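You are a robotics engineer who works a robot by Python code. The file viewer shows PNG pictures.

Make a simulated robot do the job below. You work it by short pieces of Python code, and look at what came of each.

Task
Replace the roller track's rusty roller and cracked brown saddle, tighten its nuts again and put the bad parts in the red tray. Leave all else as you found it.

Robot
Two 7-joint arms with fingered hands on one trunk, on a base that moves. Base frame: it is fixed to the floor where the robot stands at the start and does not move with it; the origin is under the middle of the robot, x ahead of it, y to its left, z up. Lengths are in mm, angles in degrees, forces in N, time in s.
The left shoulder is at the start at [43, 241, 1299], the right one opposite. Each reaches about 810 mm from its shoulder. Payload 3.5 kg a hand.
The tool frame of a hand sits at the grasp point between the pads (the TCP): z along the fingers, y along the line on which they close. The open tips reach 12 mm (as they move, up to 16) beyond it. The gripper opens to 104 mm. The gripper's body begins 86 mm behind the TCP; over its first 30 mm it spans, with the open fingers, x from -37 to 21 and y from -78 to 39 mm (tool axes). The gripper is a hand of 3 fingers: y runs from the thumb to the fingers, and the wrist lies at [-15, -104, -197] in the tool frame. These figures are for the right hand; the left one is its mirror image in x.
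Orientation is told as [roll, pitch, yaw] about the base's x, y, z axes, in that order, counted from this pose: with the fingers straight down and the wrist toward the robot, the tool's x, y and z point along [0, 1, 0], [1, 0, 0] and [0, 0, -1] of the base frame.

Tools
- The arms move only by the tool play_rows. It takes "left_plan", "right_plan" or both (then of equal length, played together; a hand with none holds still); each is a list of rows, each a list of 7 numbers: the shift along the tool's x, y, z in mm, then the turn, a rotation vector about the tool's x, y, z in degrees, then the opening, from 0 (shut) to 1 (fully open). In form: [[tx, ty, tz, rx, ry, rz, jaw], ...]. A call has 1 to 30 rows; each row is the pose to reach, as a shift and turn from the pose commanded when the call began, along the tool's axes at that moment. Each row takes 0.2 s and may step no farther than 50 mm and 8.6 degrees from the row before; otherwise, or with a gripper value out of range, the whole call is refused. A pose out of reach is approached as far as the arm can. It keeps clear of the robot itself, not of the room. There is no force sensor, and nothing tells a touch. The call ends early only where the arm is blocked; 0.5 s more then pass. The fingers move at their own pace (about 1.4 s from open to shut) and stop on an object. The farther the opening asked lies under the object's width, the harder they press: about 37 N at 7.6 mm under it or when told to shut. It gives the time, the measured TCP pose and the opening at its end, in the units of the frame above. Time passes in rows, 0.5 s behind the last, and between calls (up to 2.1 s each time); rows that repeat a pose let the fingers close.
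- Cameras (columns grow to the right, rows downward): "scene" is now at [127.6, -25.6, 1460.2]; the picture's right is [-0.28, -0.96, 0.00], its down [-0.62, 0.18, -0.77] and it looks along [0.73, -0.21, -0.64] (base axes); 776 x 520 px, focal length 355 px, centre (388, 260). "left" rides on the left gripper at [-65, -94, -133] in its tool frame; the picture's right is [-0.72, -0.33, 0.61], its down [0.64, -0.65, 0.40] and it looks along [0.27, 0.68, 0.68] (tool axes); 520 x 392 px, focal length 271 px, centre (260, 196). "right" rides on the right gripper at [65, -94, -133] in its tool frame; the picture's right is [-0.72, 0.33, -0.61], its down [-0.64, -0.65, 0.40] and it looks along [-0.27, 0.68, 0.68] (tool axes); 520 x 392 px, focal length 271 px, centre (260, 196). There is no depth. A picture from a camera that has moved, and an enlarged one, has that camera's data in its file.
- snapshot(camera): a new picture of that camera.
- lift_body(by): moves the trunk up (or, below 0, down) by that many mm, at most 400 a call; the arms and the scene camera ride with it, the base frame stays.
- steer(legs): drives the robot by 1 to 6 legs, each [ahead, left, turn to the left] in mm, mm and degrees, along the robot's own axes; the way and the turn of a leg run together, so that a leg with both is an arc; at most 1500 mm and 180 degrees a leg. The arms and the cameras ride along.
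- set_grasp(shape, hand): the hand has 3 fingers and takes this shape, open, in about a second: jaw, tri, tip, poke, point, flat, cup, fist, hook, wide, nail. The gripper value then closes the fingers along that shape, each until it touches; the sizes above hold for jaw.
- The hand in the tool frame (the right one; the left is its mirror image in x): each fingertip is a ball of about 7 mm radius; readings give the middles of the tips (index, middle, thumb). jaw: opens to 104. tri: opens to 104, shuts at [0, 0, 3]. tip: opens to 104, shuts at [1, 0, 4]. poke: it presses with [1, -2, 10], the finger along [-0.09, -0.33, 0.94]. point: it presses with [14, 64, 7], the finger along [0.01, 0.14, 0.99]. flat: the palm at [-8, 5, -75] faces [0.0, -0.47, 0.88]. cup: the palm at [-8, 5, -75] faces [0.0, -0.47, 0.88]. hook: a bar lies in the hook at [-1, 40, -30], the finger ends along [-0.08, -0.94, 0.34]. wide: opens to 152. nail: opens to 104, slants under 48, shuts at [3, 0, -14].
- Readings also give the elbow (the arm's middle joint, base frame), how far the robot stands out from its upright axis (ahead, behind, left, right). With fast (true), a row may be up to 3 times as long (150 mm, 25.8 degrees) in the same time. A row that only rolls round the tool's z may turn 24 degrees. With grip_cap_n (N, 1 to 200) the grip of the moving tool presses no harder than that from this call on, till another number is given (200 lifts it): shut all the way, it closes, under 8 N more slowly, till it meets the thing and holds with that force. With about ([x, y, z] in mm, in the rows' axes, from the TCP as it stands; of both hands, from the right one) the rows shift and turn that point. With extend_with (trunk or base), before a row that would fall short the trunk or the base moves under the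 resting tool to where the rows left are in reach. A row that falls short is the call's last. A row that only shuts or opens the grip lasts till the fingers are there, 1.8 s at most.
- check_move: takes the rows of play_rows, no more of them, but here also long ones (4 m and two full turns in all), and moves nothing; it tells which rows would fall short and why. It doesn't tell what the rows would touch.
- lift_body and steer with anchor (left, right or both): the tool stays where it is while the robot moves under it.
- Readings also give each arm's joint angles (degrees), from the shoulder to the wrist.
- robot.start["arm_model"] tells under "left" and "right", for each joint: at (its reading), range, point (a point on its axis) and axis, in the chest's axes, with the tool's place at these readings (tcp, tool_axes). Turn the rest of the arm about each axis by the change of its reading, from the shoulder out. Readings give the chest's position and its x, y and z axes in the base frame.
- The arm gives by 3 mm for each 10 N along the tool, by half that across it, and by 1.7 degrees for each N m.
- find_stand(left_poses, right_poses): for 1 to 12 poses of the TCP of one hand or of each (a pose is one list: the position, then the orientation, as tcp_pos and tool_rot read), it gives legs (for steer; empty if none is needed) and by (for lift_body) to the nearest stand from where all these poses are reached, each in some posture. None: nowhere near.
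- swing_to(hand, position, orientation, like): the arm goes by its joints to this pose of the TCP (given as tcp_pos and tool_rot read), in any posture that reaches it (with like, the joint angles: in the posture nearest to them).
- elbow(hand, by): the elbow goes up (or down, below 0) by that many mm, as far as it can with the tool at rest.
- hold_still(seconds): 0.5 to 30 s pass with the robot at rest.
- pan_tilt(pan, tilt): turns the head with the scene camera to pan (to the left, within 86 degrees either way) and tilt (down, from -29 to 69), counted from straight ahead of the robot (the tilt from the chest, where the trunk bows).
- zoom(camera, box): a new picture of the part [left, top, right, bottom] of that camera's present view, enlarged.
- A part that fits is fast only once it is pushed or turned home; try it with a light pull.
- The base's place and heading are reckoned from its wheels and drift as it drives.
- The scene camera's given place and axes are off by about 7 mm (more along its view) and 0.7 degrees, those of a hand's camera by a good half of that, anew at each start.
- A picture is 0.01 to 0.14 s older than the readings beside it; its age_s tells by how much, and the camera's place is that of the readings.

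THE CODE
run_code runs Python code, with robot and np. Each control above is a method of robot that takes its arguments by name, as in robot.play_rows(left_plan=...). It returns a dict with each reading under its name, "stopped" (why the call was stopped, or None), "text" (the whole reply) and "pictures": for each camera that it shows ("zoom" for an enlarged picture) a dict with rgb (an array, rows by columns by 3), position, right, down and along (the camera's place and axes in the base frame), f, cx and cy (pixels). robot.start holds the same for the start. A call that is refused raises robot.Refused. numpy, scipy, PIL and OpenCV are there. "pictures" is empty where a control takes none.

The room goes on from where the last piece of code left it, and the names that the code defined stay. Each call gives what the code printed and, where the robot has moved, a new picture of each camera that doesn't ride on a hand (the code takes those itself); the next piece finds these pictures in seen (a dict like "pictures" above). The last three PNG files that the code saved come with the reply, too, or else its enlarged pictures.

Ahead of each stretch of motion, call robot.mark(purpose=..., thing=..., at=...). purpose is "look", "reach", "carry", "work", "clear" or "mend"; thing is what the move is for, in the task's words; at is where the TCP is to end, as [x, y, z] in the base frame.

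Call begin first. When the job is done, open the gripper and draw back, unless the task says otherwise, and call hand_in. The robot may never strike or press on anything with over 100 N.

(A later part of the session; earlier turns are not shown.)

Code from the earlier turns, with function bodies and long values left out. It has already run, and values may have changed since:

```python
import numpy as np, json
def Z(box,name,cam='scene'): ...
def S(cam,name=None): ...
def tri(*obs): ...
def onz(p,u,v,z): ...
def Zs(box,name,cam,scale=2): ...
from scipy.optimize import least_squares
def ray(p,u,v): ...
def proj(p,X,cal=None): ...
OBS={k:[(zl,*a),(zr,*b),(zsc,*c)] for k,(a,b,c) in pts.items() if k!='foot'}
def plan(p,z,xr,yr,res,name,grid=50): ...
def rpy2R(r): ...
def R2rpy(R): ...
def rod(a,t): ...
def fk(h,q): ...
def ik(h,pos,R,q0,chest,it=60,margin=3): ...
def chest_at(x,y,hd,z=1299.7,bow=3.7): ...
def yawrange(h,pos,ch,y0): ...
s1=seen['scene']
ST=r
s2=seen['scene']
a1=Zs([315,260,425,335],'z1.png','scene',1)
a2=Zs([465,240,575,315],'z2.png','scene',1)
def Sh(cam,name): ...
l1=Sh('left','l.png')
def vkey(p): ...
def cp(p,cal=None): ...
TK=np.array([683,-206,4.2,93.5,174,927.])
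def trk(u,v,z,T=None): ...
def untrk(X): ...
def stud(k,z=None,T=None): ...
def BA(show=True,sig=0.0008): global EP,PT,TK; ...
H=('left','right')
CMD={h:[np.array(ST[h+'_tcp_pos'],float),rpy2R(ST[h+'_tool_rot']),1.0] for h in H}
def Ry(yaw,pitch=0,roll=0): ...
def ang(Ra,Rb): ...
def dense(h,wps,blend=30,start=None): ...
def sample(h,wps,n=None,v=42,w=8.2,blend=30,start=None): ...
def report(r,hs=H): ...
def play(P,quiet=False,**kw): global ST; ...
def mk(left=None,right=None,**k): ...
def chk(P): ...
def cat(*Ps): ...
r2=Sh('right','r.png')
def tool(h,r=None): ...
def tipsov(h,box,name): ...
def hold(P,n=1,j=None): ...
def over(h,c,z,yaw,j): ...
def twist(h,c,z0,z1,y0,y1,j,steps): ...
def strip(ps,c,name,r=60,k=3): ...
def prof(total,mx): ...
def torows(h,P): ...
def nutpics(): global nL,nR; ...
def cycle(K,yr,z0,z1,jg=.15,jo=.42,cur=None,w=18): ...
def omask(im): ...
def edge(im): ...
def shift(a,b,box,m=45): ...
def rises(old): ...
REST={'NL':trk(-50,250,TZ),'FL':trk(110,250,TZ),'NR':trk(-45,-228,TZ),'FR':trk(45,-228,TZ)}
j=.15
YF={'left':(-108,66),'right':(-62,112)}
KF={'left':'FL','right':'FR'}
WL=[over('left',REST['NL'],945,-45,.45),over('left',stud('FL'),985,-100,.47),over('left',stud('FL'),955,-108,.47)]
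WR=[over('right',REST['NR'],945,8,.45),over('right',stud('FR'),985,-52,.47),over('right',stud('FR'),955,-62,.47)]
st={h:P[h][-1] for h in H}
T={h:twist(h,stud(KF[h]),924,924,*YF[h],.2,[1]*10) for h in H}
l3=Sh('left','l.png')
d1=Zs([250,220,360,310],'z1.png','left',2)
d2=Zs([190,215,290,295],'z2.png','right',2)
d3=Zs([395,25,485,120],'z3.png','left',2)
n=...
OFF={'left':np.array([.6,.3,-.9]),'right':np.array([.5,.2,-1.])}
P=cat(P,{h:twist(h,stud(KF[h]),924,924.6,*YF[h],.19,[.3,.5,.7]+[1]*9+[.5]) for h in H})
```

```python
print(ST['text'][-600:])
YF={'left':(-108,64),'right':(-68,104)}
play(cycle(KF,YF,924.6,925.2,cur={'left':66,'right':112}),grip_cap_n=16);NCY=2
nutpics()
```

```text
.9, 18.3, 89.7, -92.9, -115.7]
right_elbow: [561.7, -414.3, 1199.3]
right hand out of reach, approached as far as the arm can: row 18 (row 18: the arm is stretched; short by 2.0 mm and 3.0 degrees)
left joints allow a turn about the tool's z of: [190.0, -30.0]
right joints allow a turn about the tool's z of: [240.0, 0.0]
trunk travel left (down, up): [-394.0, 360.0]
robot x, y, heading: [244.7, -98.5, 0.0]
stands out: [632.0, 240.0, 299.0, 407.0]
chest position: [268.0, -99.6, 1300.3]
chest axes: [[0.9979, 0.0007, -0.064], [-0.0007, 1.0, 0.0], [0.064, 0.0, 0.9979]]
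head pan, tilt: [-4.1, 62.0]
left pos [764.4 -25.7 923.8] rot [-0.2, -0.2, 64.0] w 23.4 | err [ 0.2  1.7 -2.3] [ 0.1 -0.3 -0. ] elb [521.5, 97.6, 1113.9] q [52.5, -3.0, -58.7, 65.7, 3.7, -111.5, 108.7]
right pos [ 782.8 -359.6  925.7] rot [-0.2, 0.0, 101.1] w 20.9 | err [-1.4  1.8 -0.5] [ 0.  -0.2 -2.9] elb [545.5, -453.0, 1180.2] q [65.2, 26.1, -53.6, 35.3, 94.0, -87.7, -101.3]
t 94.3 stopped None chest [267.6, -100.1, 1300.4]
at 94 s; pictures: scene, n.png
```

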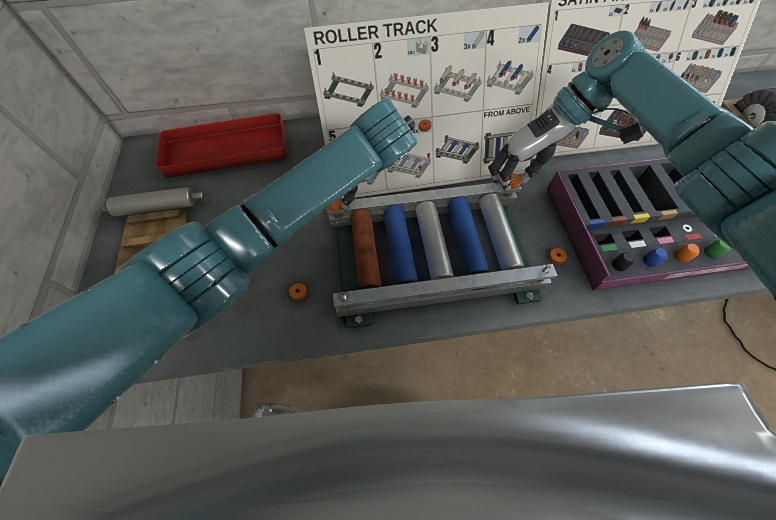

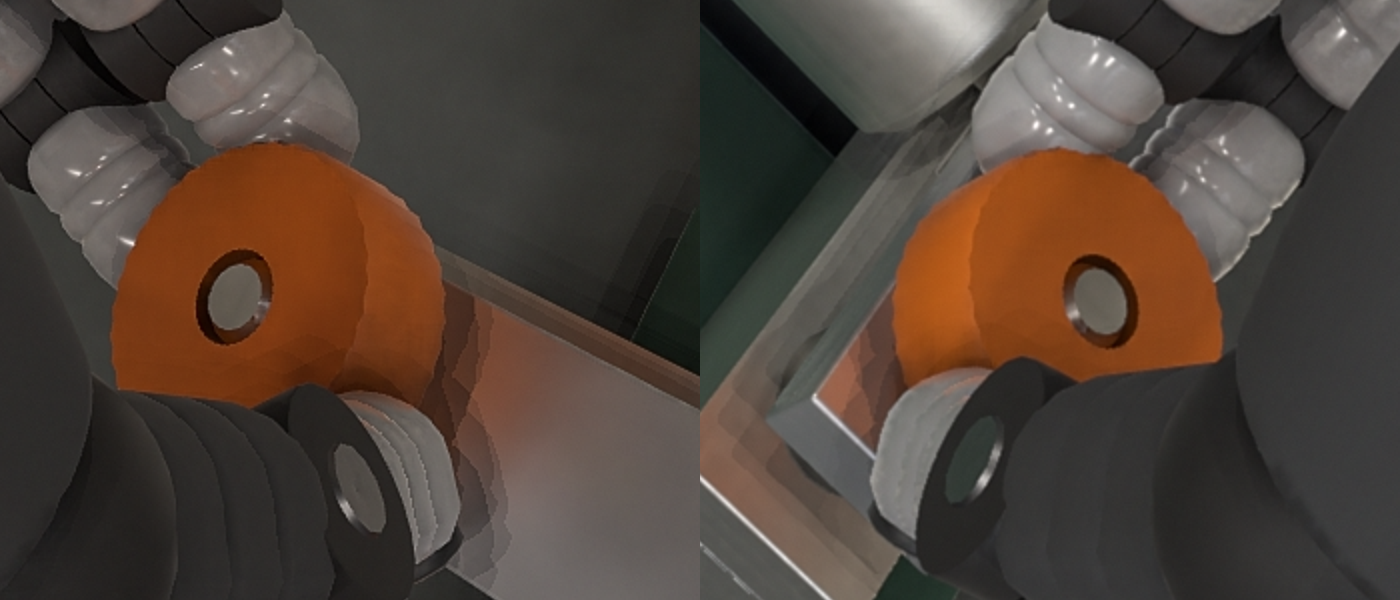

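```python
CMD['right'][0]=CMD['right'][0]+[-1.9,.3,.6];CMD['right'][1]=rod([0,0,1],np.radians(-2.9))@CMD['right'][1]
_play=play
def play(P,quiet=False,**kw):
    n=len(next(iter(P.values())))
    for i in range(0,n,30):
        r=_play({h:P[h][i:i+30] for h in P},quiet=quiet or i+30<n,**kw)
        if 'out of reach' in r['text'] or 'short' in r['text']:
            print([l for l in r['text'].split('\n') if 'reach' in l or 'short' in l]);report(r);raise RuntimeError('short')
    return r
cur={'left':64,'right':101.1}
for i in range(2,8):
    z=924+.6*i
    play(cycle(KF,YF,z,z+.6,cur=cur));NCY+=1;cur=None
nutpics();print(NCY)
```

```text
left pos [766.2 -25.8 926. ] rot [-0.2, -0.6, 64.3] w 21.5 | err [ 2.   1.6 -0.7] [ 0.5 -0.4  0.3] elb [536.3, 104.5, 1123.3] q [55.7, -1.8, -64.0, 65.3, 10.0, -111.3, 112.5]
right pos [ 784.7 -359.8  926.1] rot [-0.3, -0.1, 104.1] w 22.5 | err [ 0.5  1.6 -0.7] [ 0.2 -0.3  0.1] elb [552.3, -437.0, 1182.1] q [66.5, 23.1, -50.3, 29.6, 89.8, -90.7, -106.1]
t 101.8 stopped None chest [267.7, -100.1, 1300.0]
left pos [764.4 -26.5 927.8] rot [-0.1, -0.5, 64.5] w 21.5 | err [0.2 0.9 0.5] [ 0.4 -0.3  0.5] elb [537.1, 107.8, 1128.9] q [56.8, -1.4, -65.8, 64.9, 12.5, -111.0, 114.0]
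right pos [ 784.1 -360.5  926.6] rot [-0.1, -0.2, 103.8] w 22.3 | err [-0.1  0.9 -0.8] [ 0.2 -0.  -0.2] elb [551.9, -439.2, 1181.7] q [66.3, 22.9, -49.6, 29.3, 89.4, -90.8, -106.1]
t 109.0 stopped None chest [268.0, -100.9, 1301.7]
left pos [764.5 -26.2 928.2] rot [-0.4, -0.1, 64.2] w 22.6 | err [0.3 1.2 0.3] [-0.1 -0.4  0.2] elb [544.1, 111.1, 1132.6] q [58.7, -0.1, -69.1, 65.8, 16.9, -110.4, 116.2]
right pos [ 783.2 -360.2  927.4] rot [0.2, -0.2, 103.9] w 21.7 | err [-1.   1.2 -0.6] [ 0.1  0.2 -0.1] elb [552.2, -436.8, 1183.9] q [66.2, 22.6, -48.4, 29.2, 88.0, -91.5, -106.0]
t 116.6 stopped None chest [266.1, -99.5, 1300.6]
left pos [763.7 -26.3 928.2] rot [-0.5, 0.0, 64.1] w 23.7 | err [-0.5  1.1 -0.3] [-0.2 -0.4  0.1] elb [545.0, 116.5, 1139.8] q [60.5, 0.6, -72.3, 66.2, 20.8, -109.9, 118.4]
right pos [ 784.6 -360.   928.7] rot [-0.5, -0.1, 103.9] w 21.1 | err [0.4 1.4 0.1] [ 0.2 -0.5 -0.1] elb [552.0, -442.5, 1180.5] q [66.2, 23.6, -50.3, 30.7, 90.2, -90.5, -105.7]
t 124.1 stopped None chest [265.9, -99.2, 1300.7]
left pos [765.1 -26.2 927.5] rot [0.0, -0.2, 64.3] w 22.4 | err [ 0.9  1.2 -1.6] [ 0.2 -0.1  0.3] elb [548.3, 117.5, 1152.3] q [63.0, 0.9, -76.3, 65.4, 25.5, -108.8, 120.6]
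right pos [ 784.7 -359.9  929.2] rot [-0.3, -0.2, 103.9] w 21.1 | err [0.5 1.5 0. ] [ 0.3 -0.2 -0.1] elb [551.5, -438.5, 1185.2] q [66.4, 22.9, -49.5, 29.6, 89.3, -91.0, -106.2]
t 131.5 stopped None chest [266.7, -98.2, 1299.5]
left pos [764.2 -26.4 928.1] rot [-0.2, 0.0, 63.7] w 23.1 | err [-0.   1.  -1.6] [-0.1 -0.2 -0.3] elb [545.3, 116.4, 1143.5] q [61.4, 0.8, -73.6, 66.1, 22.5, -109.5, 118.9]
right pos [ 782.9 -362.4  929. ] rot [-0.1, -0.2, 103.8] w 23.2 | err [-1.3 -1.  -0.8] [ 0.2 -0.  -0.2] elb [553.1, -443.1, 1180.7] q [66.1, 23.0, -48.6, 30.1, 88.4, -91.4, -105.7]
t 138.8 stopped None chest [266.6, -98.2, 1299.4]
8
at 139 s; pictures: scene, n.png
```

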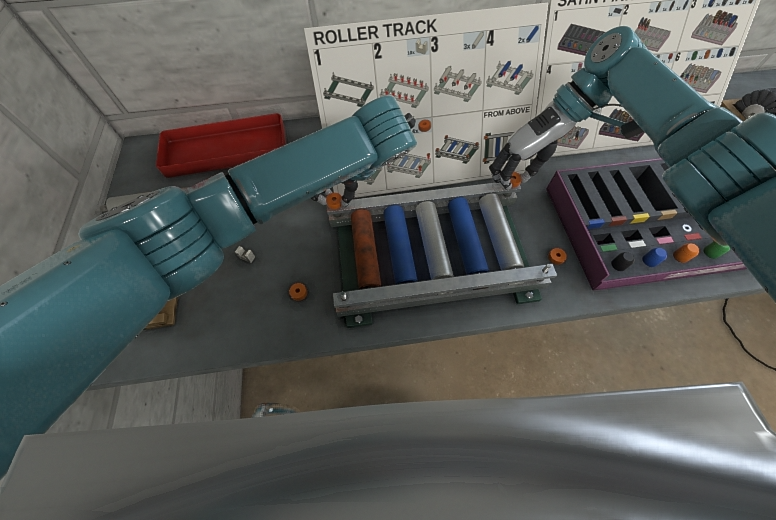

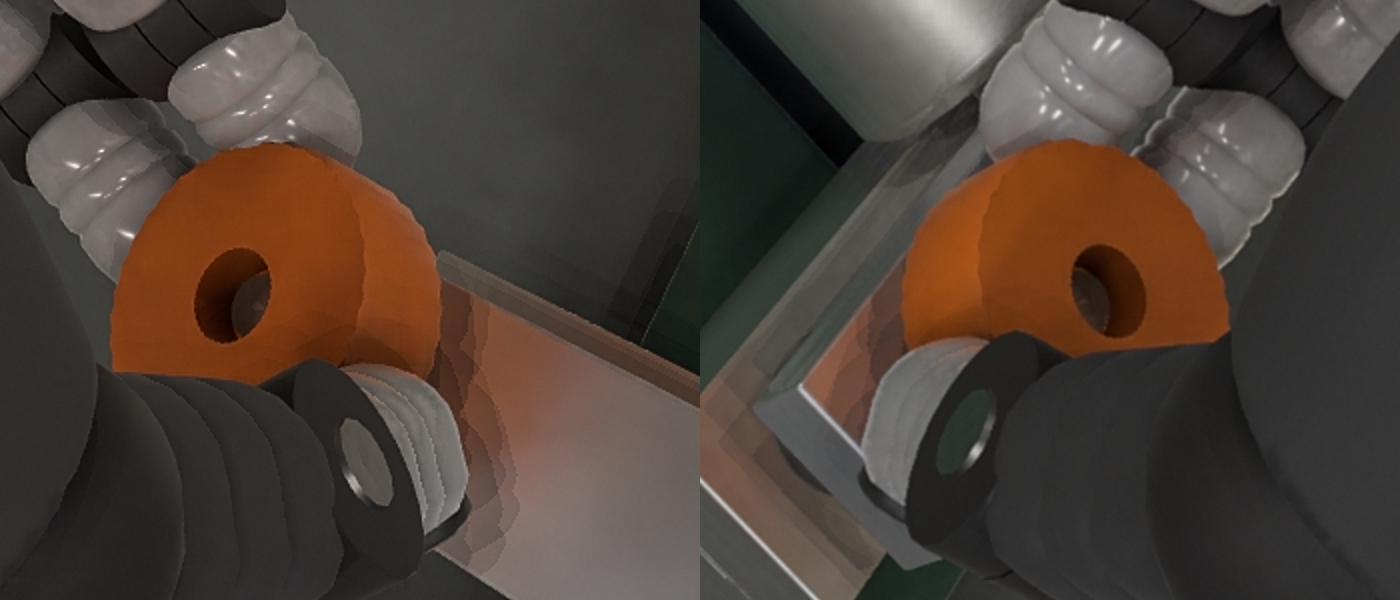

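```python
play(cycle(KF,YF,928.8,932.5));nutpics()
```

```text
left pos [763.4 -27.  931.2] rot [-0.3, -0.4, 64.1] w 21.9 | err [-0.8  0.4 -2.2] [ 0.2 -0.4  0.1] elb [553.1, 118.3, 1151.8] q [63.1, 1.1, -76.1, 66.4, 25.4, -109.6, 120.7]
right pos [ 783.  -361.5  931.7] rot [0.0, 0.1, 104.1] w 22.2 | err [-1.2 -0.1 -1.8] [-0.1 -0.   0.1] elb [551.6, -441.7, 1183.0] q [66.3, 23.7, -49.9, 31.4, 89.5, -91.3, -104.9]
t 146.3 stopped None chest [266.8, -98.4, 1299.2]
at 146 s; pictures: scene, n.png
```

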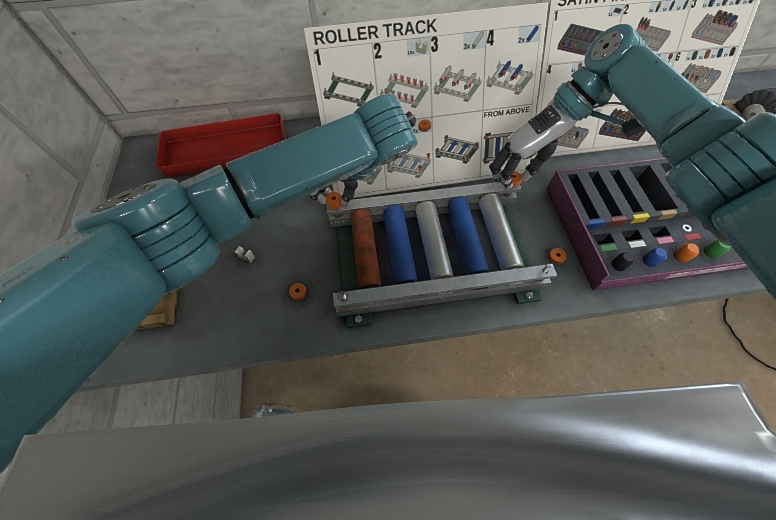

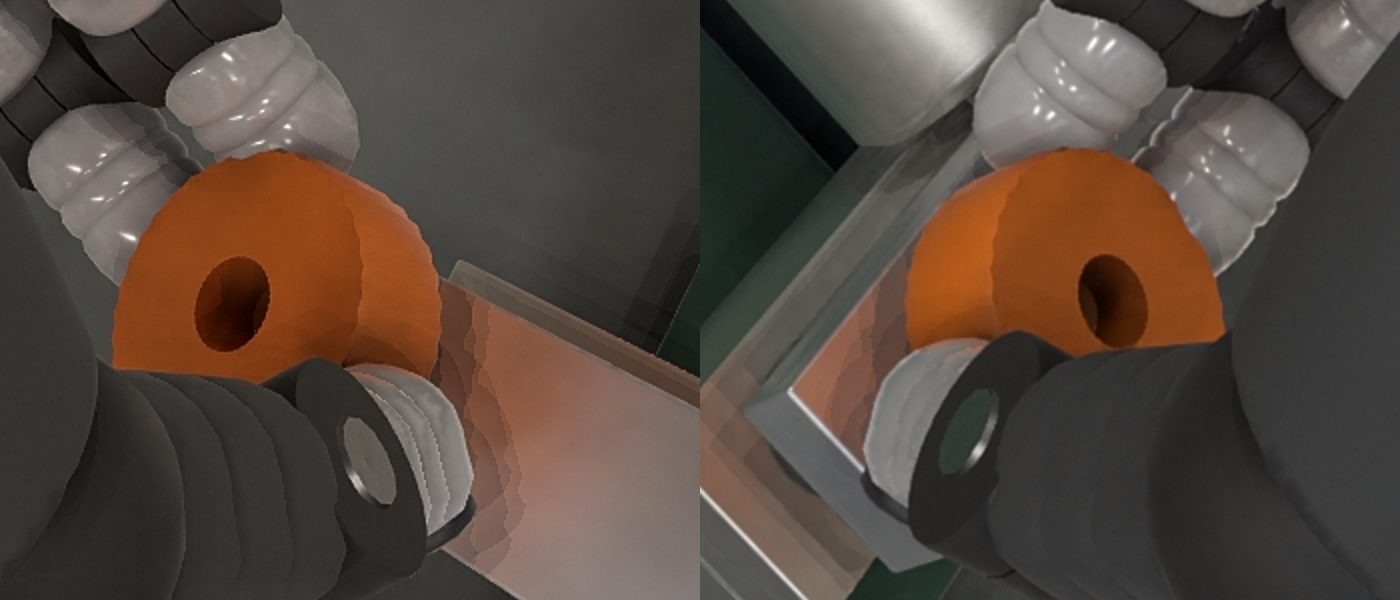

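```python
TZ=851.5
UB=-149.5;VB=100
REST['FL']=trk(UB,VB+108,TZ);REST['FR']=trk(UB,VB-108,TZ)
j=.15
P=mk(left=[over('left',stud('FL'),952,62,j)],right=[over('right',stud('FR'),952,102,j)],v=12)
st={h:P[h][-1] for h in H}
WL=[over('left',stud('FL'),975,52,j),over('left',trk(-40,215,0),975,-10,j),over('left',REST['FL'],945,-50,j),over('left',REST['FL'],882,-60,j)]
WR=[over('right',stud('FR'),975,100,j),over('right',trk(-40,-90,0),975,96,j),over('right',REST['FR'],950,94,j),over('right',REST['FR'],882,94,j)]
n=max(sample('left',WL,start=st['left']),sample('right',WR,start=st['right']))
P=cat(P,{'left':sample('left',WL,n,start=st['left']),'right':sample('right',WR,n,start=st['right'])})
P=cat(P,{'left':[over('left',REST['FL'],z,-60,j) for z in(872,866,863)],'right':[over('right',REST['FR'],z,94,j) for z in(872,866,863)]})
chk(P)
YT=TK[2]
def barpose(uc,vc,z,j,dyaw=0):
    out={}
    for h,s in(('left',1),('right',-1)):
        c=trk(uc-s*TK[4]*np.sin(np.radians(dyaw)),vc+s*TK[4]*np.cos(np.radians(dyaw)),z);R=Ry(YT+dyaw)
        out[h]=[c-R@np.array([s*3.,.5,0])-OFF[h],R,j]
    return out
def seq(*ps): return {h:[p[h] for p in ps] for h in H}
T=seq(barpose(-93,0,960,.35),barpose(-93,0,911,.35),barpose(-93,0,950,.35),barpose(UB,VB,950,.35),barpose(UB,VB,874,.35),barpose(UB,VB,950,.35),barpose(93,0,950,.35),barpose(93,0,911,.35))
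chk(cat({h:P[h][::2]+P[h][-1:] for h in H},T))
ch=(np.array(ST['chest position']),np.array(ST['chest axes']).T)
for h in H:
    q=np.array(ST[h+'_joint angles'])
    for p in T[h]:
        q,e=ik(h,p[0],p[1],q,ch);print(h,p[0].round(),q.round(),round(e,1),(ch[0]+ch[1]@fk(h,q)[2][3]).round())
```

```text
23 rows: every row is in reach
left fingertips at the last pose, as now bent (base frame): [[518.0, -20.0, 859.0], [534.0, -13.0, 859.0], [505.0, 12.0, 861.0]]
right fingertips at the last pose, as now bent (base frame): [[524.0, -202.0, 860.0], [542.0, -199.0, 859.0], [532.0, -235.0, 861.0]]
21 rows: left hand would fall short: row 17, 19 (row 17: joint 4 at its end (1 is at the shoulder); short by 39.0 mm and 0.0 degrees; another posture of the arm reaches the last pose; with extend_with the robot looks for a place from which the rows are in reach)
right hand would fall short: row 17, 19 (row 17: joint 4 at its end (1 is at the shoulder); short by 58.0 mm and 0.0 degrees; another posture of the arm reaches the last pose; with extend_with the robot looks for a place from which the rows are in reach)
left fingertips at the last pose, as now bent (base frame): [[780.0, -32.0, 907.0], [780.0, -15.0, 907.0], [745.0, -29.0, 909.0]]
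right fingertips at the last pose, as now bent (base frame): [[804.0, -348.0, 908.0], [807.0, -366.0, 908.0], [770.0, -357.0, 909.0]]
left [576. -42. 961.] [  64.   24.  -96.  132.   21. -107.  105.] 0.0 [ 534.  238. 1151.]
left [576. -42. 912.] [  60.   24. -101.  125.   15. -100.  106.] 0.0 [ 522.  240. 1134.]
left [576. -42. 951.] [  63.   24.  -98.  130.   20. -106.  105.] 0.0 [ 531.  239. 1147.]
left [513.  54. 951.] [  39.   38.  -84.  141.    4. -110.   88.] 35.5 [ 435.  305. 1090.]
left [513.  54. 875.] [ 32.  46. -91. 137.  -9. -93.  94.] 0.0 [ 396.  340. 1096.]
left [513.  54. 951.] [  16.   32.  -62.  141.   -9. -109.   66.] 35.5 [ 357.  281. 1038.]
left [762. -28. 951.] [ 42.  13. -50.  96.   8. -89.  54.] 0.0 [ 486.  189. 1075.]
left [762. -28. 912.] [ 39.  13. -52.  92.   6. -83.  55.] 0.0 [ 476.  189. 1066.]
right [ 601. -370.  961.] [ -7.  33.  -2. 139.  22. -85.  22.] 0.1 [ 267. -504. 1045.]
right [ 601. -370.  912.] [-12.  31.  -4. 132.  18. -74.  20.] 0.0 [ 246. -494. 1041.]
right [ 601. -370.  951.] [ -8.  33.  -3. 138.  21. -82.  22.] 0.0 [ 262. -503. 1044.]
right [ 537. -275.  951.] [ 19.  46. -54. 141.   9. -92.  62.] 32.3 [ 362. -540. 1084.]
right [ 537. -275.  875.] [  9.  50. -59. 136.  -6. -77.  68.] 0.0 [ 321. -553. 1087.]
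right [ 537. -275.  951.] [  61.   53. -100.  141.   16.  -85.   91.] 32.3 [ 458. -562. 1184.]
right [ 786. -357.  951.] [ 74.  52. -92.  98.  43. -51.  59.] 0.0 [ 483. -559. 1228.]
right [ 786. -357.  912.] [ 70.  50. -93.  93.  39. -47.  61.] 0.0 [ 485. -550. 1210.]
at 146 s; pictures: scene
```

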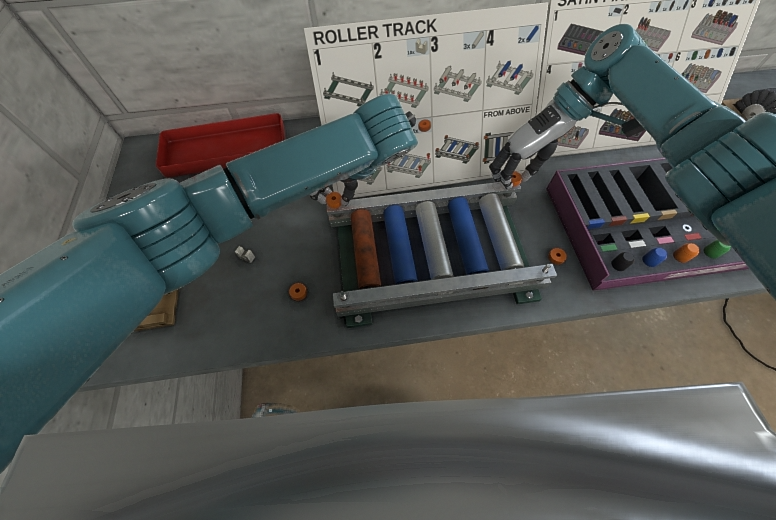

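```python
print('wall foot',onz(s2,243,372,0),onz(s2,241,412,0),'table left edge',onz(s2,50,392,851),onz(s2,122,137,851),onz(s1,274,300,0),onz(s1,272,390,0))
robot.mark(purpose='carry',thing='far nuts to the bench',at=[float(x) for x in REST['FL']+[0,0,12]])
play(P);nutpics()
```

```text
wall foot [676.5 470.5   0. ] [528.9 459.3   0. ] table left edge [475.  437.4 851. ] [1051.8  489.7  851. ] [732.4 474.6   0. ] [355.9 450.    0. ]
left pos [515.8  -2.4 864.1] rot [0.3, 0.0, -59.9] w 22.2 | err [1.7 0.8 0.2] [ 0.2 -0.3  0.1] elb [458.9, 352.9, 1167.4] q [58.3, 49.8, -108.9, 128.0, 14.3, -42.6, 45.7]
right pos [ 531.4 -217.6  864.3] rot [-0.4, 0.2, 93.9] w 21.5 | err [1.1 1.8 0.3] [-0.2 -0.4 -0.1] elb [381.2, -539.1, 1093.7] q [24.2, 45.9, -55.6, 116.0, 66.9, -59.7, -45.0]
t 151.4 stopped None chest [267.1, -98.5, 1299.9]
at 151 s; pictures: scene, n.png
```

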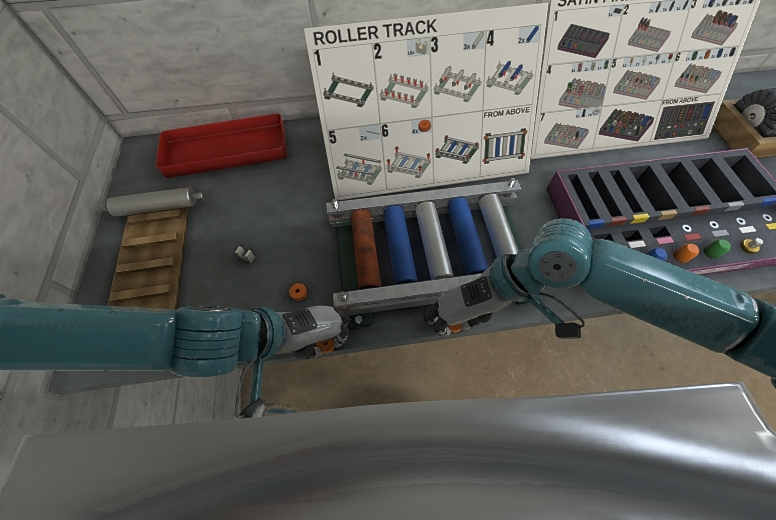

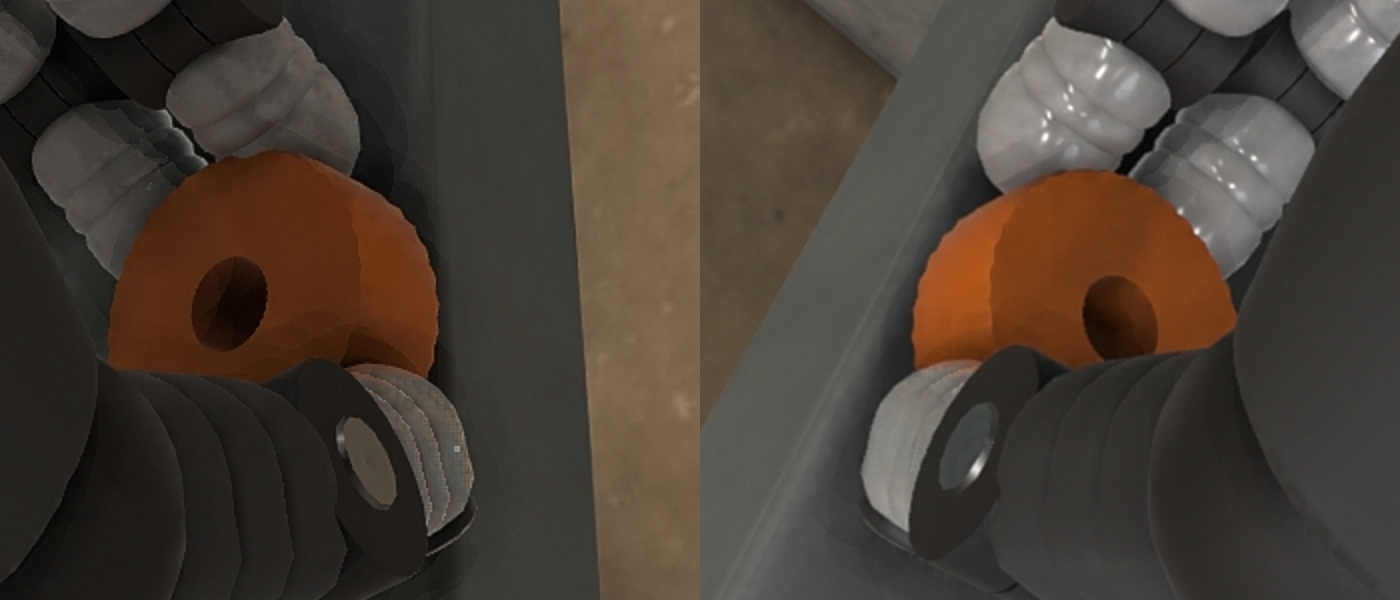

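```python
print('edge top L',[untrk(onz(nL,u+200,v+100,TZ)) for u,v in((432,50),(440,200),(450,580))])
print('edge top R',[untrk(onz(nR,u-500,v+100,TZ)) for u,v in((1020,0),(890,300),(730,590))])
print('nut L',untrk(onz(nL,430,403,TZ+15.5)),'nut R',untrk(onz(nR,620,418,TZ+15.5)))
e1=Zs([410,270,530,360],'z1.png','scene',1)
l4=Sh('left','l.png');r4=Sh('right','r.png')
```

```text
edge top L [array([-162.1,  181.5,  851.5]), array([-162.5,  197.2,  851.5]), array([-162.3,  231.7,  851.5])]
edge top R [array([-161. ,   26.4,  851.5]), array([-158.6,  -12.2,  851.5]), array([-159.4,  -43. ,  851.5])]
nut L [-150.1  209.2  867. ] nut R [-144.    -8.7  867. ]
at 151 s; pictures: z1.png, l.png, r.png
```

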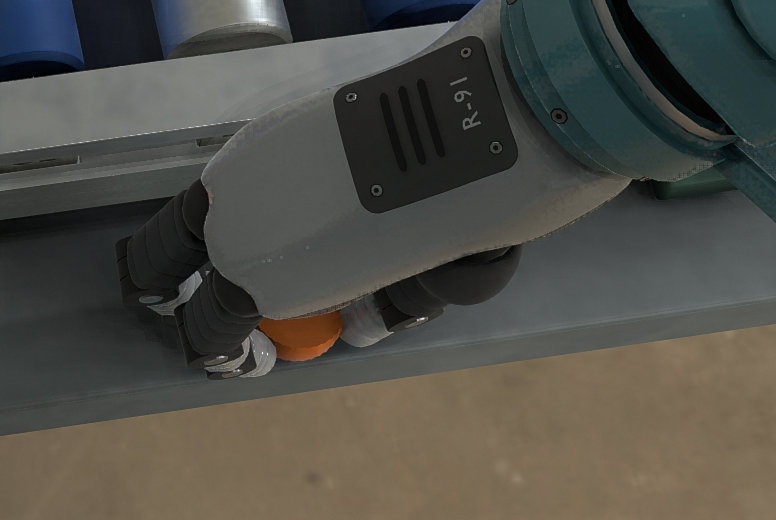

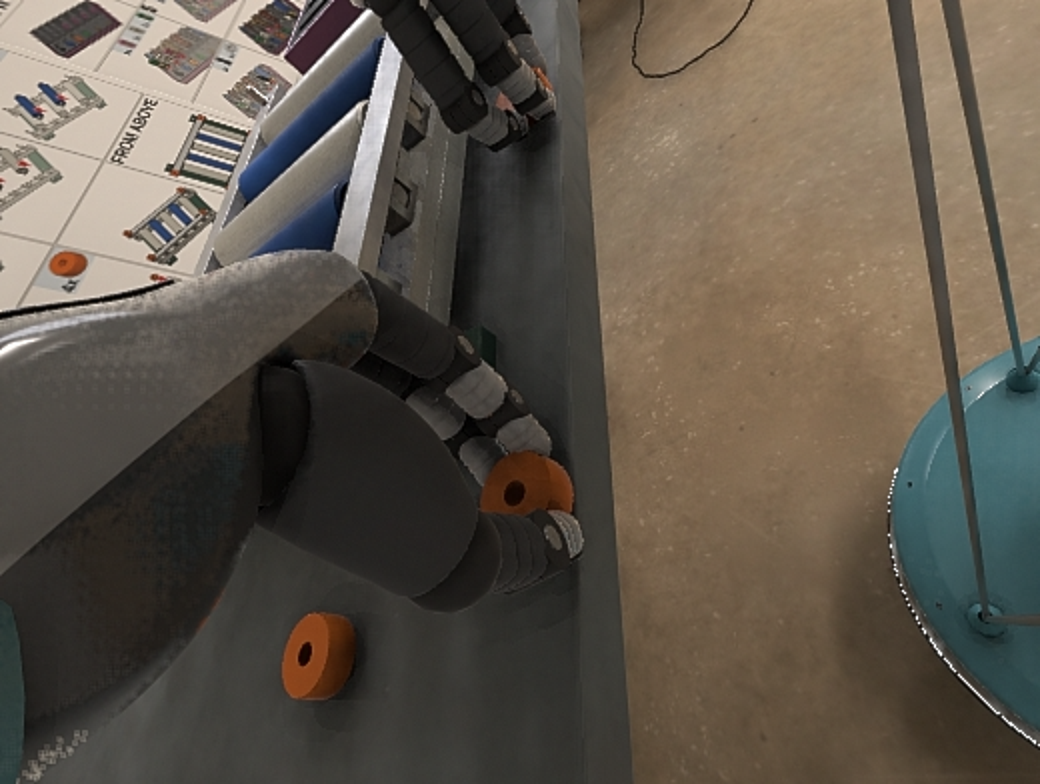

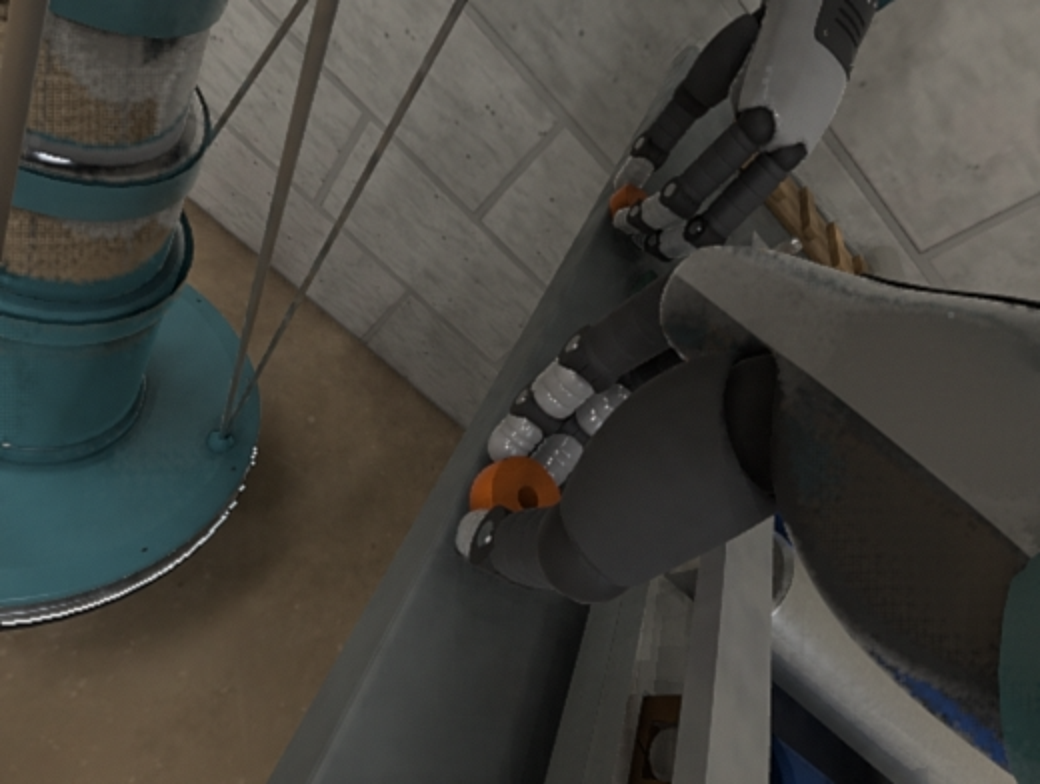

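```python
f1=Zs([195,0,305,90],'z1.png','left',2)
f2=Zs([225,145,345,300],'z2.png','right',2)
f3=Zs([295,0,445,140],'z3.png','right',2)
print(ST['right_fingertips'],ST['left_fingertips'])
```

```text
[[6.2, 15.3, 3.3], [-11.4, 18.6, 2.9], [0.1, -17.9, 3.0]] [[-6.0, 15.3, 3.6], [11.0, 18.9, 4.6], [-1.0, -16.9, 3.1]]
at 151 s; pictures: z1.png, z2.png, z3.png
```

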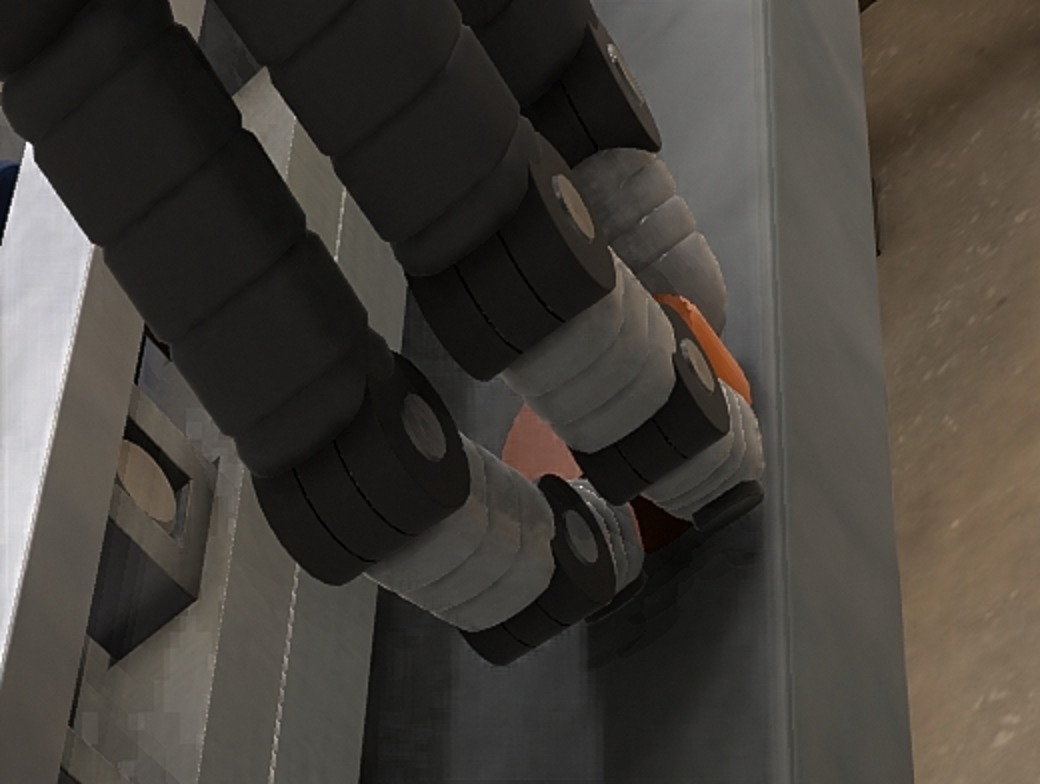

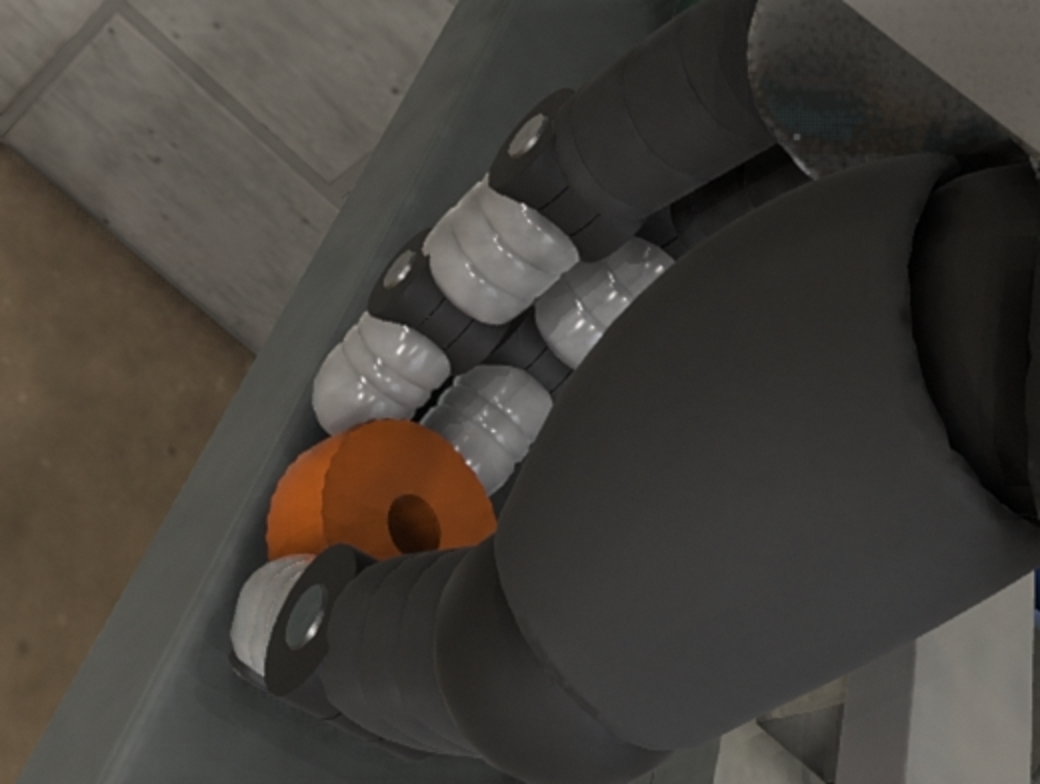

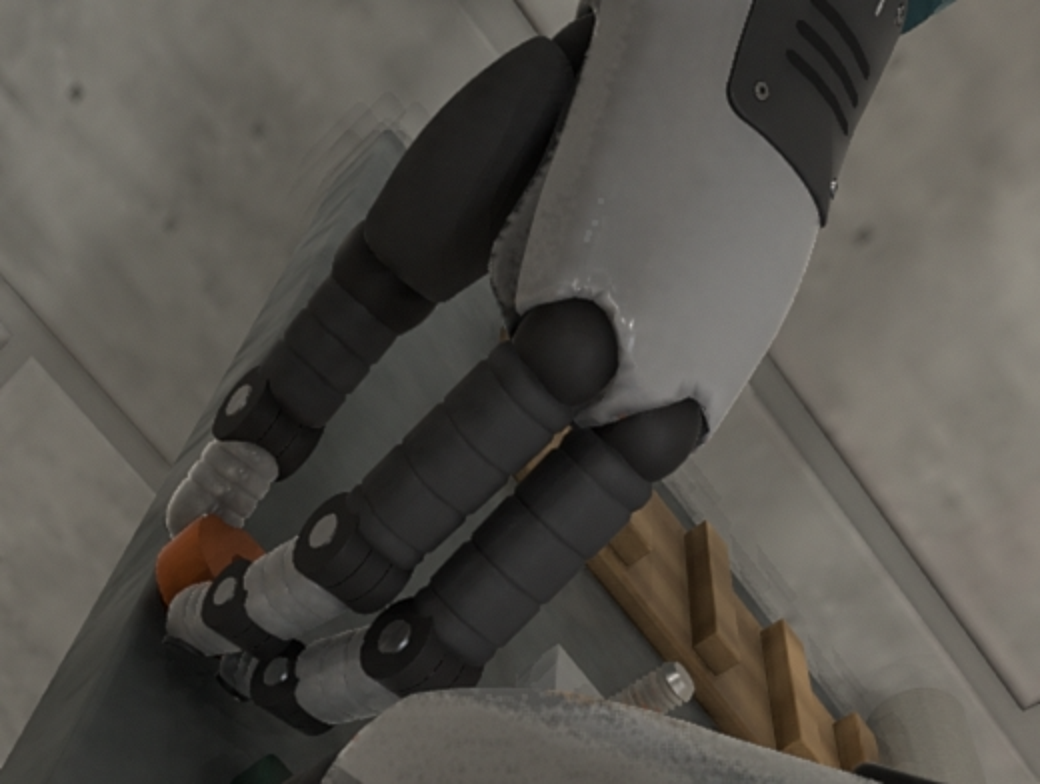

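```python
t,R=tool('right')
for n,o in{'idxPIP':[(f1,574,205),(f2,527,135)],'idxDIP':[(f1,699,365),(f2,399,268)],'thIP':[(f1,627,77),(f2,306,616)],'midPIP':[(f1,424,426),(e1,152,300)],'idxPIP2':[(f1,574,205),(e1,215,360)]}.items():
    X,e=tri(*o);print(n,(R.T@(X-t)).round(1),e)
# rollers: silhouettes in the scene view a3 and the hand view r2
def cylfit(obs):
    def f(x):
        r=[]
        for p,u,v,i in obs:
            o,d=ray(p,u,v);a=trk(1,0,0)-trk(0,0,0);c=trk(0,x[0]-i*x[1],x[2])
            n=np.cross(d,a);n/=np.linalg.norm(n);r.append(abs(n@(c-o))-x[3])
        return r
    s=least_squares(f,[125,62.5,897,19]);return s.x.round(1),np.round(s.fun,1)
print(cylfit([(a1,298,80,0),(a1,449,80,0),(a1,553,80,1),(a1,704,80,1),(a2,2,170,3),(a2,133,90,3),(a2,218,90,4),(a2,382,90,4),
(r2,36,300,3),(r2,167,300,3),(r2,235,350,4),(r2,330,350,4),(l1,860,284,0),(l1,800,353,0),(l3,640,262,0),(l3,700,308,0)]))
```

```text
idxPIP [ 15.9  31.  -34.5] [0.7, 0.7]
idxDIP [ 13.6  23.2 -10.3] [0.8, 0.8]
thIP [  8.2 -29.8 -17.2] [0.7, 0.7]
midPIP [ -3.8  45.1 -32.3] [0.1, 0.1]
idxPIP2 [ 16.2  31.7 -34.5] [0.5, 0.5]
(array([122.1,  61.3, 896.2,  18.5]), array([ 2. , -1.9,  0.6, -0.8, -0.6, -0.1,  0.2,  0.1, -0.4,  0. , -0. ,
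       -0.3,  5.5, -1.6, -2.9,  0. ]))
at 151 s; pictures: none, as the robot has not moved
```

```python
OFF={'left':np.array([.8,.6,-.9]),'right':np.array([.5,.9,-1.])}
oldL,oldR=REST['FL'].copy(),REST['FR'].copy()
REST['FL']=trk(110,250,TZ);REST['FR']=trk(-140,-8,TZ)
j=.15
WL=[over('left',oldL,905,-60,j),over('left',trk(-50,250,0),925,-45,j),over('left',REST['FL'],915,-30,j),over('left',REST['FL'],876,-30,j)]
PL=sample('left',WL,sample('left',WL))+[over('left',REST['FL'],z,-30,j) for z in(868,863.5)]
PL+=[[PL[-1][0],PL[-1][1],.42]]
PL+=[over('left',REST['FL'],z,-30,.42) for z in(875,900,930)]
PR=[over('right',oldR,867,94,j),over('right',(oldR+REST['FR'])/2,868,94,j),over('right',REST['FR'],866,94,j),over('right',REST['FR'],863.5,94,j),over('right',REST['FR'],863.5,94,j),over('right',REST['FR'],863.5,94,.42),over('right',REST['FR'],863.5,94,.42)]
def at(h,u,v,z,yaw,j,c=(0,0,0),pitch=0,roll=0):
    R=Ry(yaw,pitch,roll);return [trk(u,v,z)-R@np.array(c,float)-OFF[h],R,j]
WR=[over('right',REST['FR'],955,100,.42),at('right',-93,-26,965,YT+170,.36),at('right',-93,-26,940,YT+180,.36)]
PR+=sample('right',WR,sample('right',WR,start=PR[-1]),start=PR[-1])
print(len(PL),len(PR))
n=max(len(PL),len(PR));PL+=[PL[-1]]*(n-len(PL));PR+=[PR[-1]]*(n-len(PR))
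P={'left':PL,'right':PR}
T={'right':[at('right',-93,-26,z,YT+180,.36) for z in(910,960)]+[at('right',-93,-200,1000,YT+180,.36),at('right',-50,-420,1000,YT+180,.36)]}
T['left']=[PL[-1]]*4
chk(cat(P,T))
ch=(np.array(ST['chest position']),np.array(ST['chest axes']).T)
h='right';q=np.array(ST[h+'_joint angles'])
for p in PR[::3]+T[h]:
    q,e=ik(h,p[0],p[1],q,ch);print(h,p[0].round(),q.round(),round(e,1),(ch[0]+ch[1]@fk(h,q)[2][3]).round())
```

```text
15 21
25 rows: right hand would fall short: row 25 (row 25: joint 6, 7 at its end (1 is at the shoulder); short by 51.0 mm and 0.0 degrees; another posture of the arm reaches the last pose; with extend_with the robot looks for a place from which the rows are in reach)
left fingertips at the last pose, as now bent (base frame): [[781.0, 44.0, 927.0], [793.0, 57.0, 926.0], [755.0, 64.0, 927.0]]
right fingertips at the last pose, as now bent (base frame): [[648.0, -628.0, 997.0], [644.0, -612.0, 997.0], [681.0, -620.0, 997.0]]
right [ 530. -220.  868.] [ 24.  47. -55. 117.  68. -60. -45.] 0.0 [ 382. -543. 1095.]
right [ 540. -219.  864.] [ 25.  46. -55. 114.  69. -60. -47.] 0.0 [ 387. -538. 1093.]
right [ 540. -219.  864.] [ 25.  46. -55. 114.  69. -60. -47.] 0.0 [ 387. -538. 1093.]
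right [ 544. -221.  946.] [ 36.  47. -53. 121.  81. -73. -48.] 0.0 [ 420. -542. 1118.]
right [ 559. -225.  959.] [ 44.  40. -55. 111.  91. -88. -69.] 0.0 [ 460. -514. 1122.]
right [ 575. -228.  963.] [  51.   33.  -59.  100.   94. -101.  -88.] 0.0 [ 495. -481. 1129.]
right [ 589. -232.  960.] [  57.   26.  -65.   92.   93. -111. -108.] 0.0 [ 521. -448. 1139.]
right [ 591. -233.  911.] [  56.   23.  -71.   85.   86. -111. -122.] 0.0 [ 522. -429. 1129.]
right [ 591. -233.  961.] [  62.   25.  -72.   91.   94. -112. -116.] 0.0 [ 535. -440. 1157.]
right [ 604. -406. 1001.] [  75.   51.  -82.   95.  102. -112. -136.] 0.0 [ 489. -556. 1234.]
right [ 663. -622. 1001.] [  85.   58.  -95.   67.   90. -110. -169.] 37.6 [ 468. -580. 1268.]
at 151 s; pictures: scene
```

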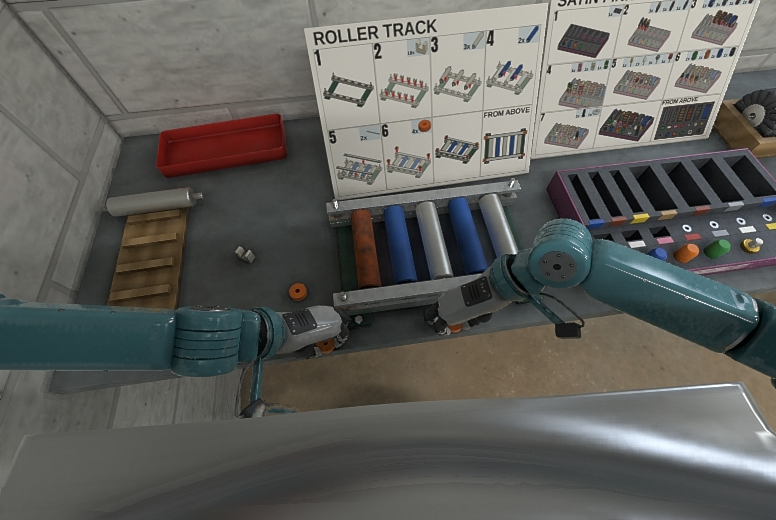

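```python
robot.mark(purpose='carry',thing='far nuts away from the bench edge',at=[float(x) for x in REST['FL']+[0,0,12]])
play({'left':PL[:11],'right':PR[:5]+[PR[4]]*6})
robot.mark(purpose='reach',thing='near keeper bar',at=[float(x) for x in trk(-93,-26,911)])
PR2=PR[6:];PL2=PL[11:15];PL2+=[PL2[-1]]*(len(PR2)-len(PL2))
play({'left':PL2,'right':PR2})
l5=Sh('left','l.png');r5=Sh('right','r.png')
print(ST['right_fingertips'])
```

```text
left pos [771.   57.1 863.5] rot [-0.2, 0.1, -30.1] w 22.3 | err [ 0.8  1.1 -0.9] [-0.1  0.2 -0.1] elb [523.0, 301.2, 1198.7] q [71.9, 37.7, -103.5, 85.4, 45.3, -31.1, 43.7]
right pos [ 543.6 -218.4  864.3] rot [-0.4, 0.2, 93.9] w 21.4 | err [ 3.8  1.  -0.2] [-0.2 -0.4 -0.1] elb [393.1, -539.3, 1088.7] q [25.6, 45.2, -55.3, 114.5, 68.1, -60.3, -45.9]
t 154.2 stopped None chest [268.8, -101.0, 1299.3]
left pos [771.1  57.3 930.5] rot [0.0, 0.1, -29.9] w 44.4 | err [ 0.9  1.3 -0.4] [0.  0.1 0.1] elb [522.7, 323.6, 1235.2] q [79.8, 42.0, -103.1, 94.6, 51.5, -37.6, 42.2]
right pos [ 592.7 -232.1  940.5] rot [-0.1, -0.1, -175.8] w 38.1 | err [ 1.8  0.4 -0.5] [ 0.1  0.1 -0. ] elb [545.8, -439.8, 1176.8] q [67.7, 25.0, -83.6, 87.8, 98.6, -103.5, -119.3]
t 158.7 stopped None chest [267.6, -100.4, 1299.4]
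[[6.0, 25.7, 3.5], [-10.4, 25.4, 3.2], [-0.7, -25.8, 2.5]]
at 159 s; pictures: scene, l.png, r.png
```

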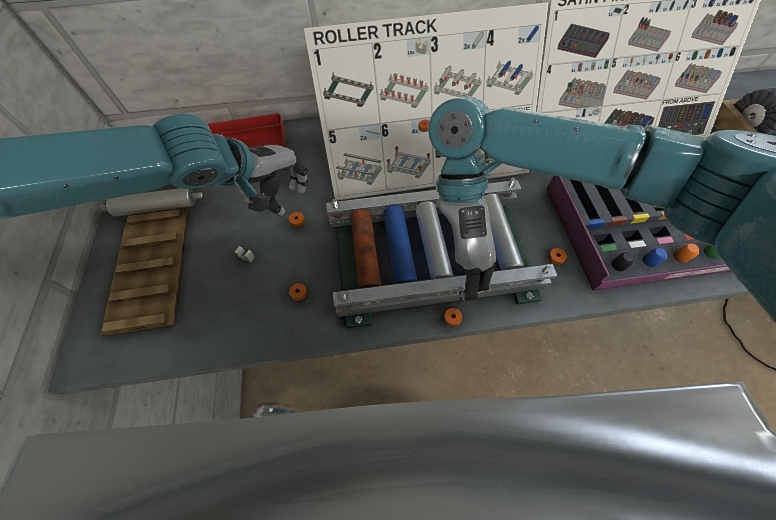

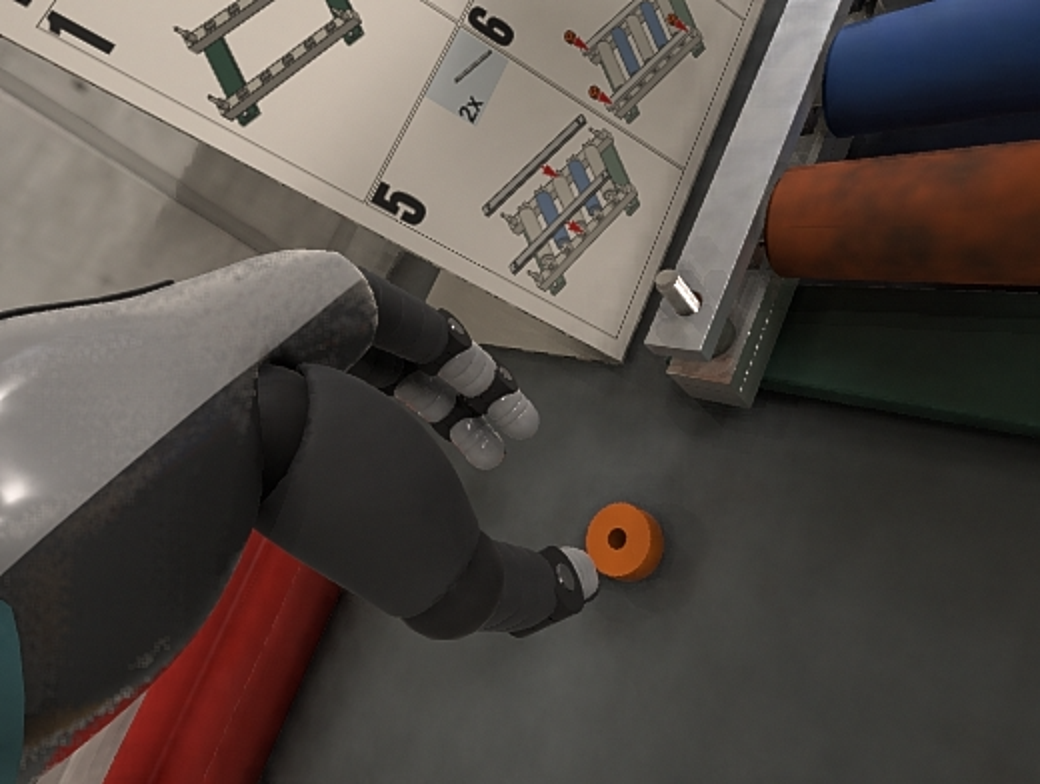

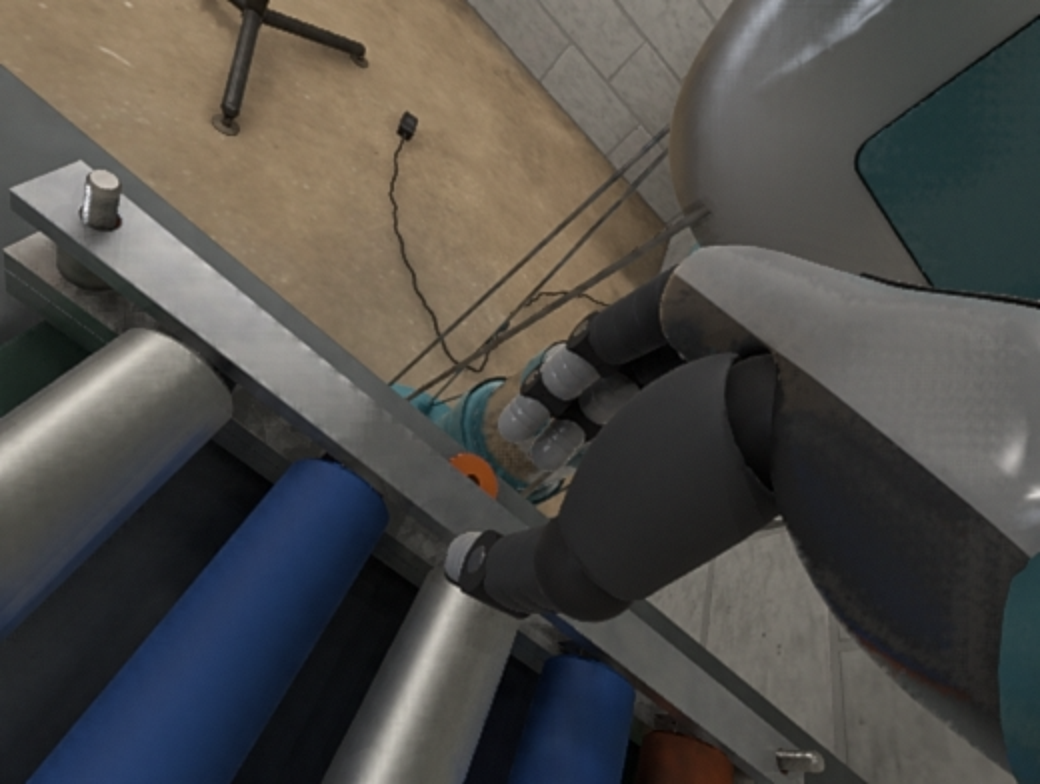

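```python
OFF={'left':np.array([.8,.9,-.7]),'right':np.array([1.2,.7,-.7])}
YB=YT+180
P={'right':[at('right',-93,-26.5,z,YB,.34) for z in(932,920,913,911)]+[at('right',-93,-26.5,911,YB,.1)]}
play(P,grip_cap_n=30)
print(ST['right_fingertips'],untrk(ST['right_tcp_pos']))
def barpics(tag):
    a=Zs([0,60,120,180],'z1.png','right',2);b=Zs([340,315,440,390],'z2.png','right',2);c=Zs([320,250,570,335],'z3.png','scene',1)
    return a,b,c
B0=barpics(0);B0pose=tool('right');B0cmd=list(CMD['right'])
```

```text
right pos [ 592.  -232.5  910.8] rot [-0.1, -0.1, -175.8] w 16.4 | err [ 1.7  0.3 -0.9] [ 0.1  0.1 -0. ] elb [539.6, -438.3, 1162.5] q [65.1, 23.9, -84.9, 84.3, 95.6, -101.4, -122.2]
t 161.0 stopped None chest [267.6, -100.4, 1299.4]
[[3.9, 14.8, 3.0], [-10.7, 15.9, 4.4], [-0.2, -15.3, 2.2]] [-92.5 -26.9 910.8]
at 161 s; pictures: scene, z1.png, z2.png, z3.png
```

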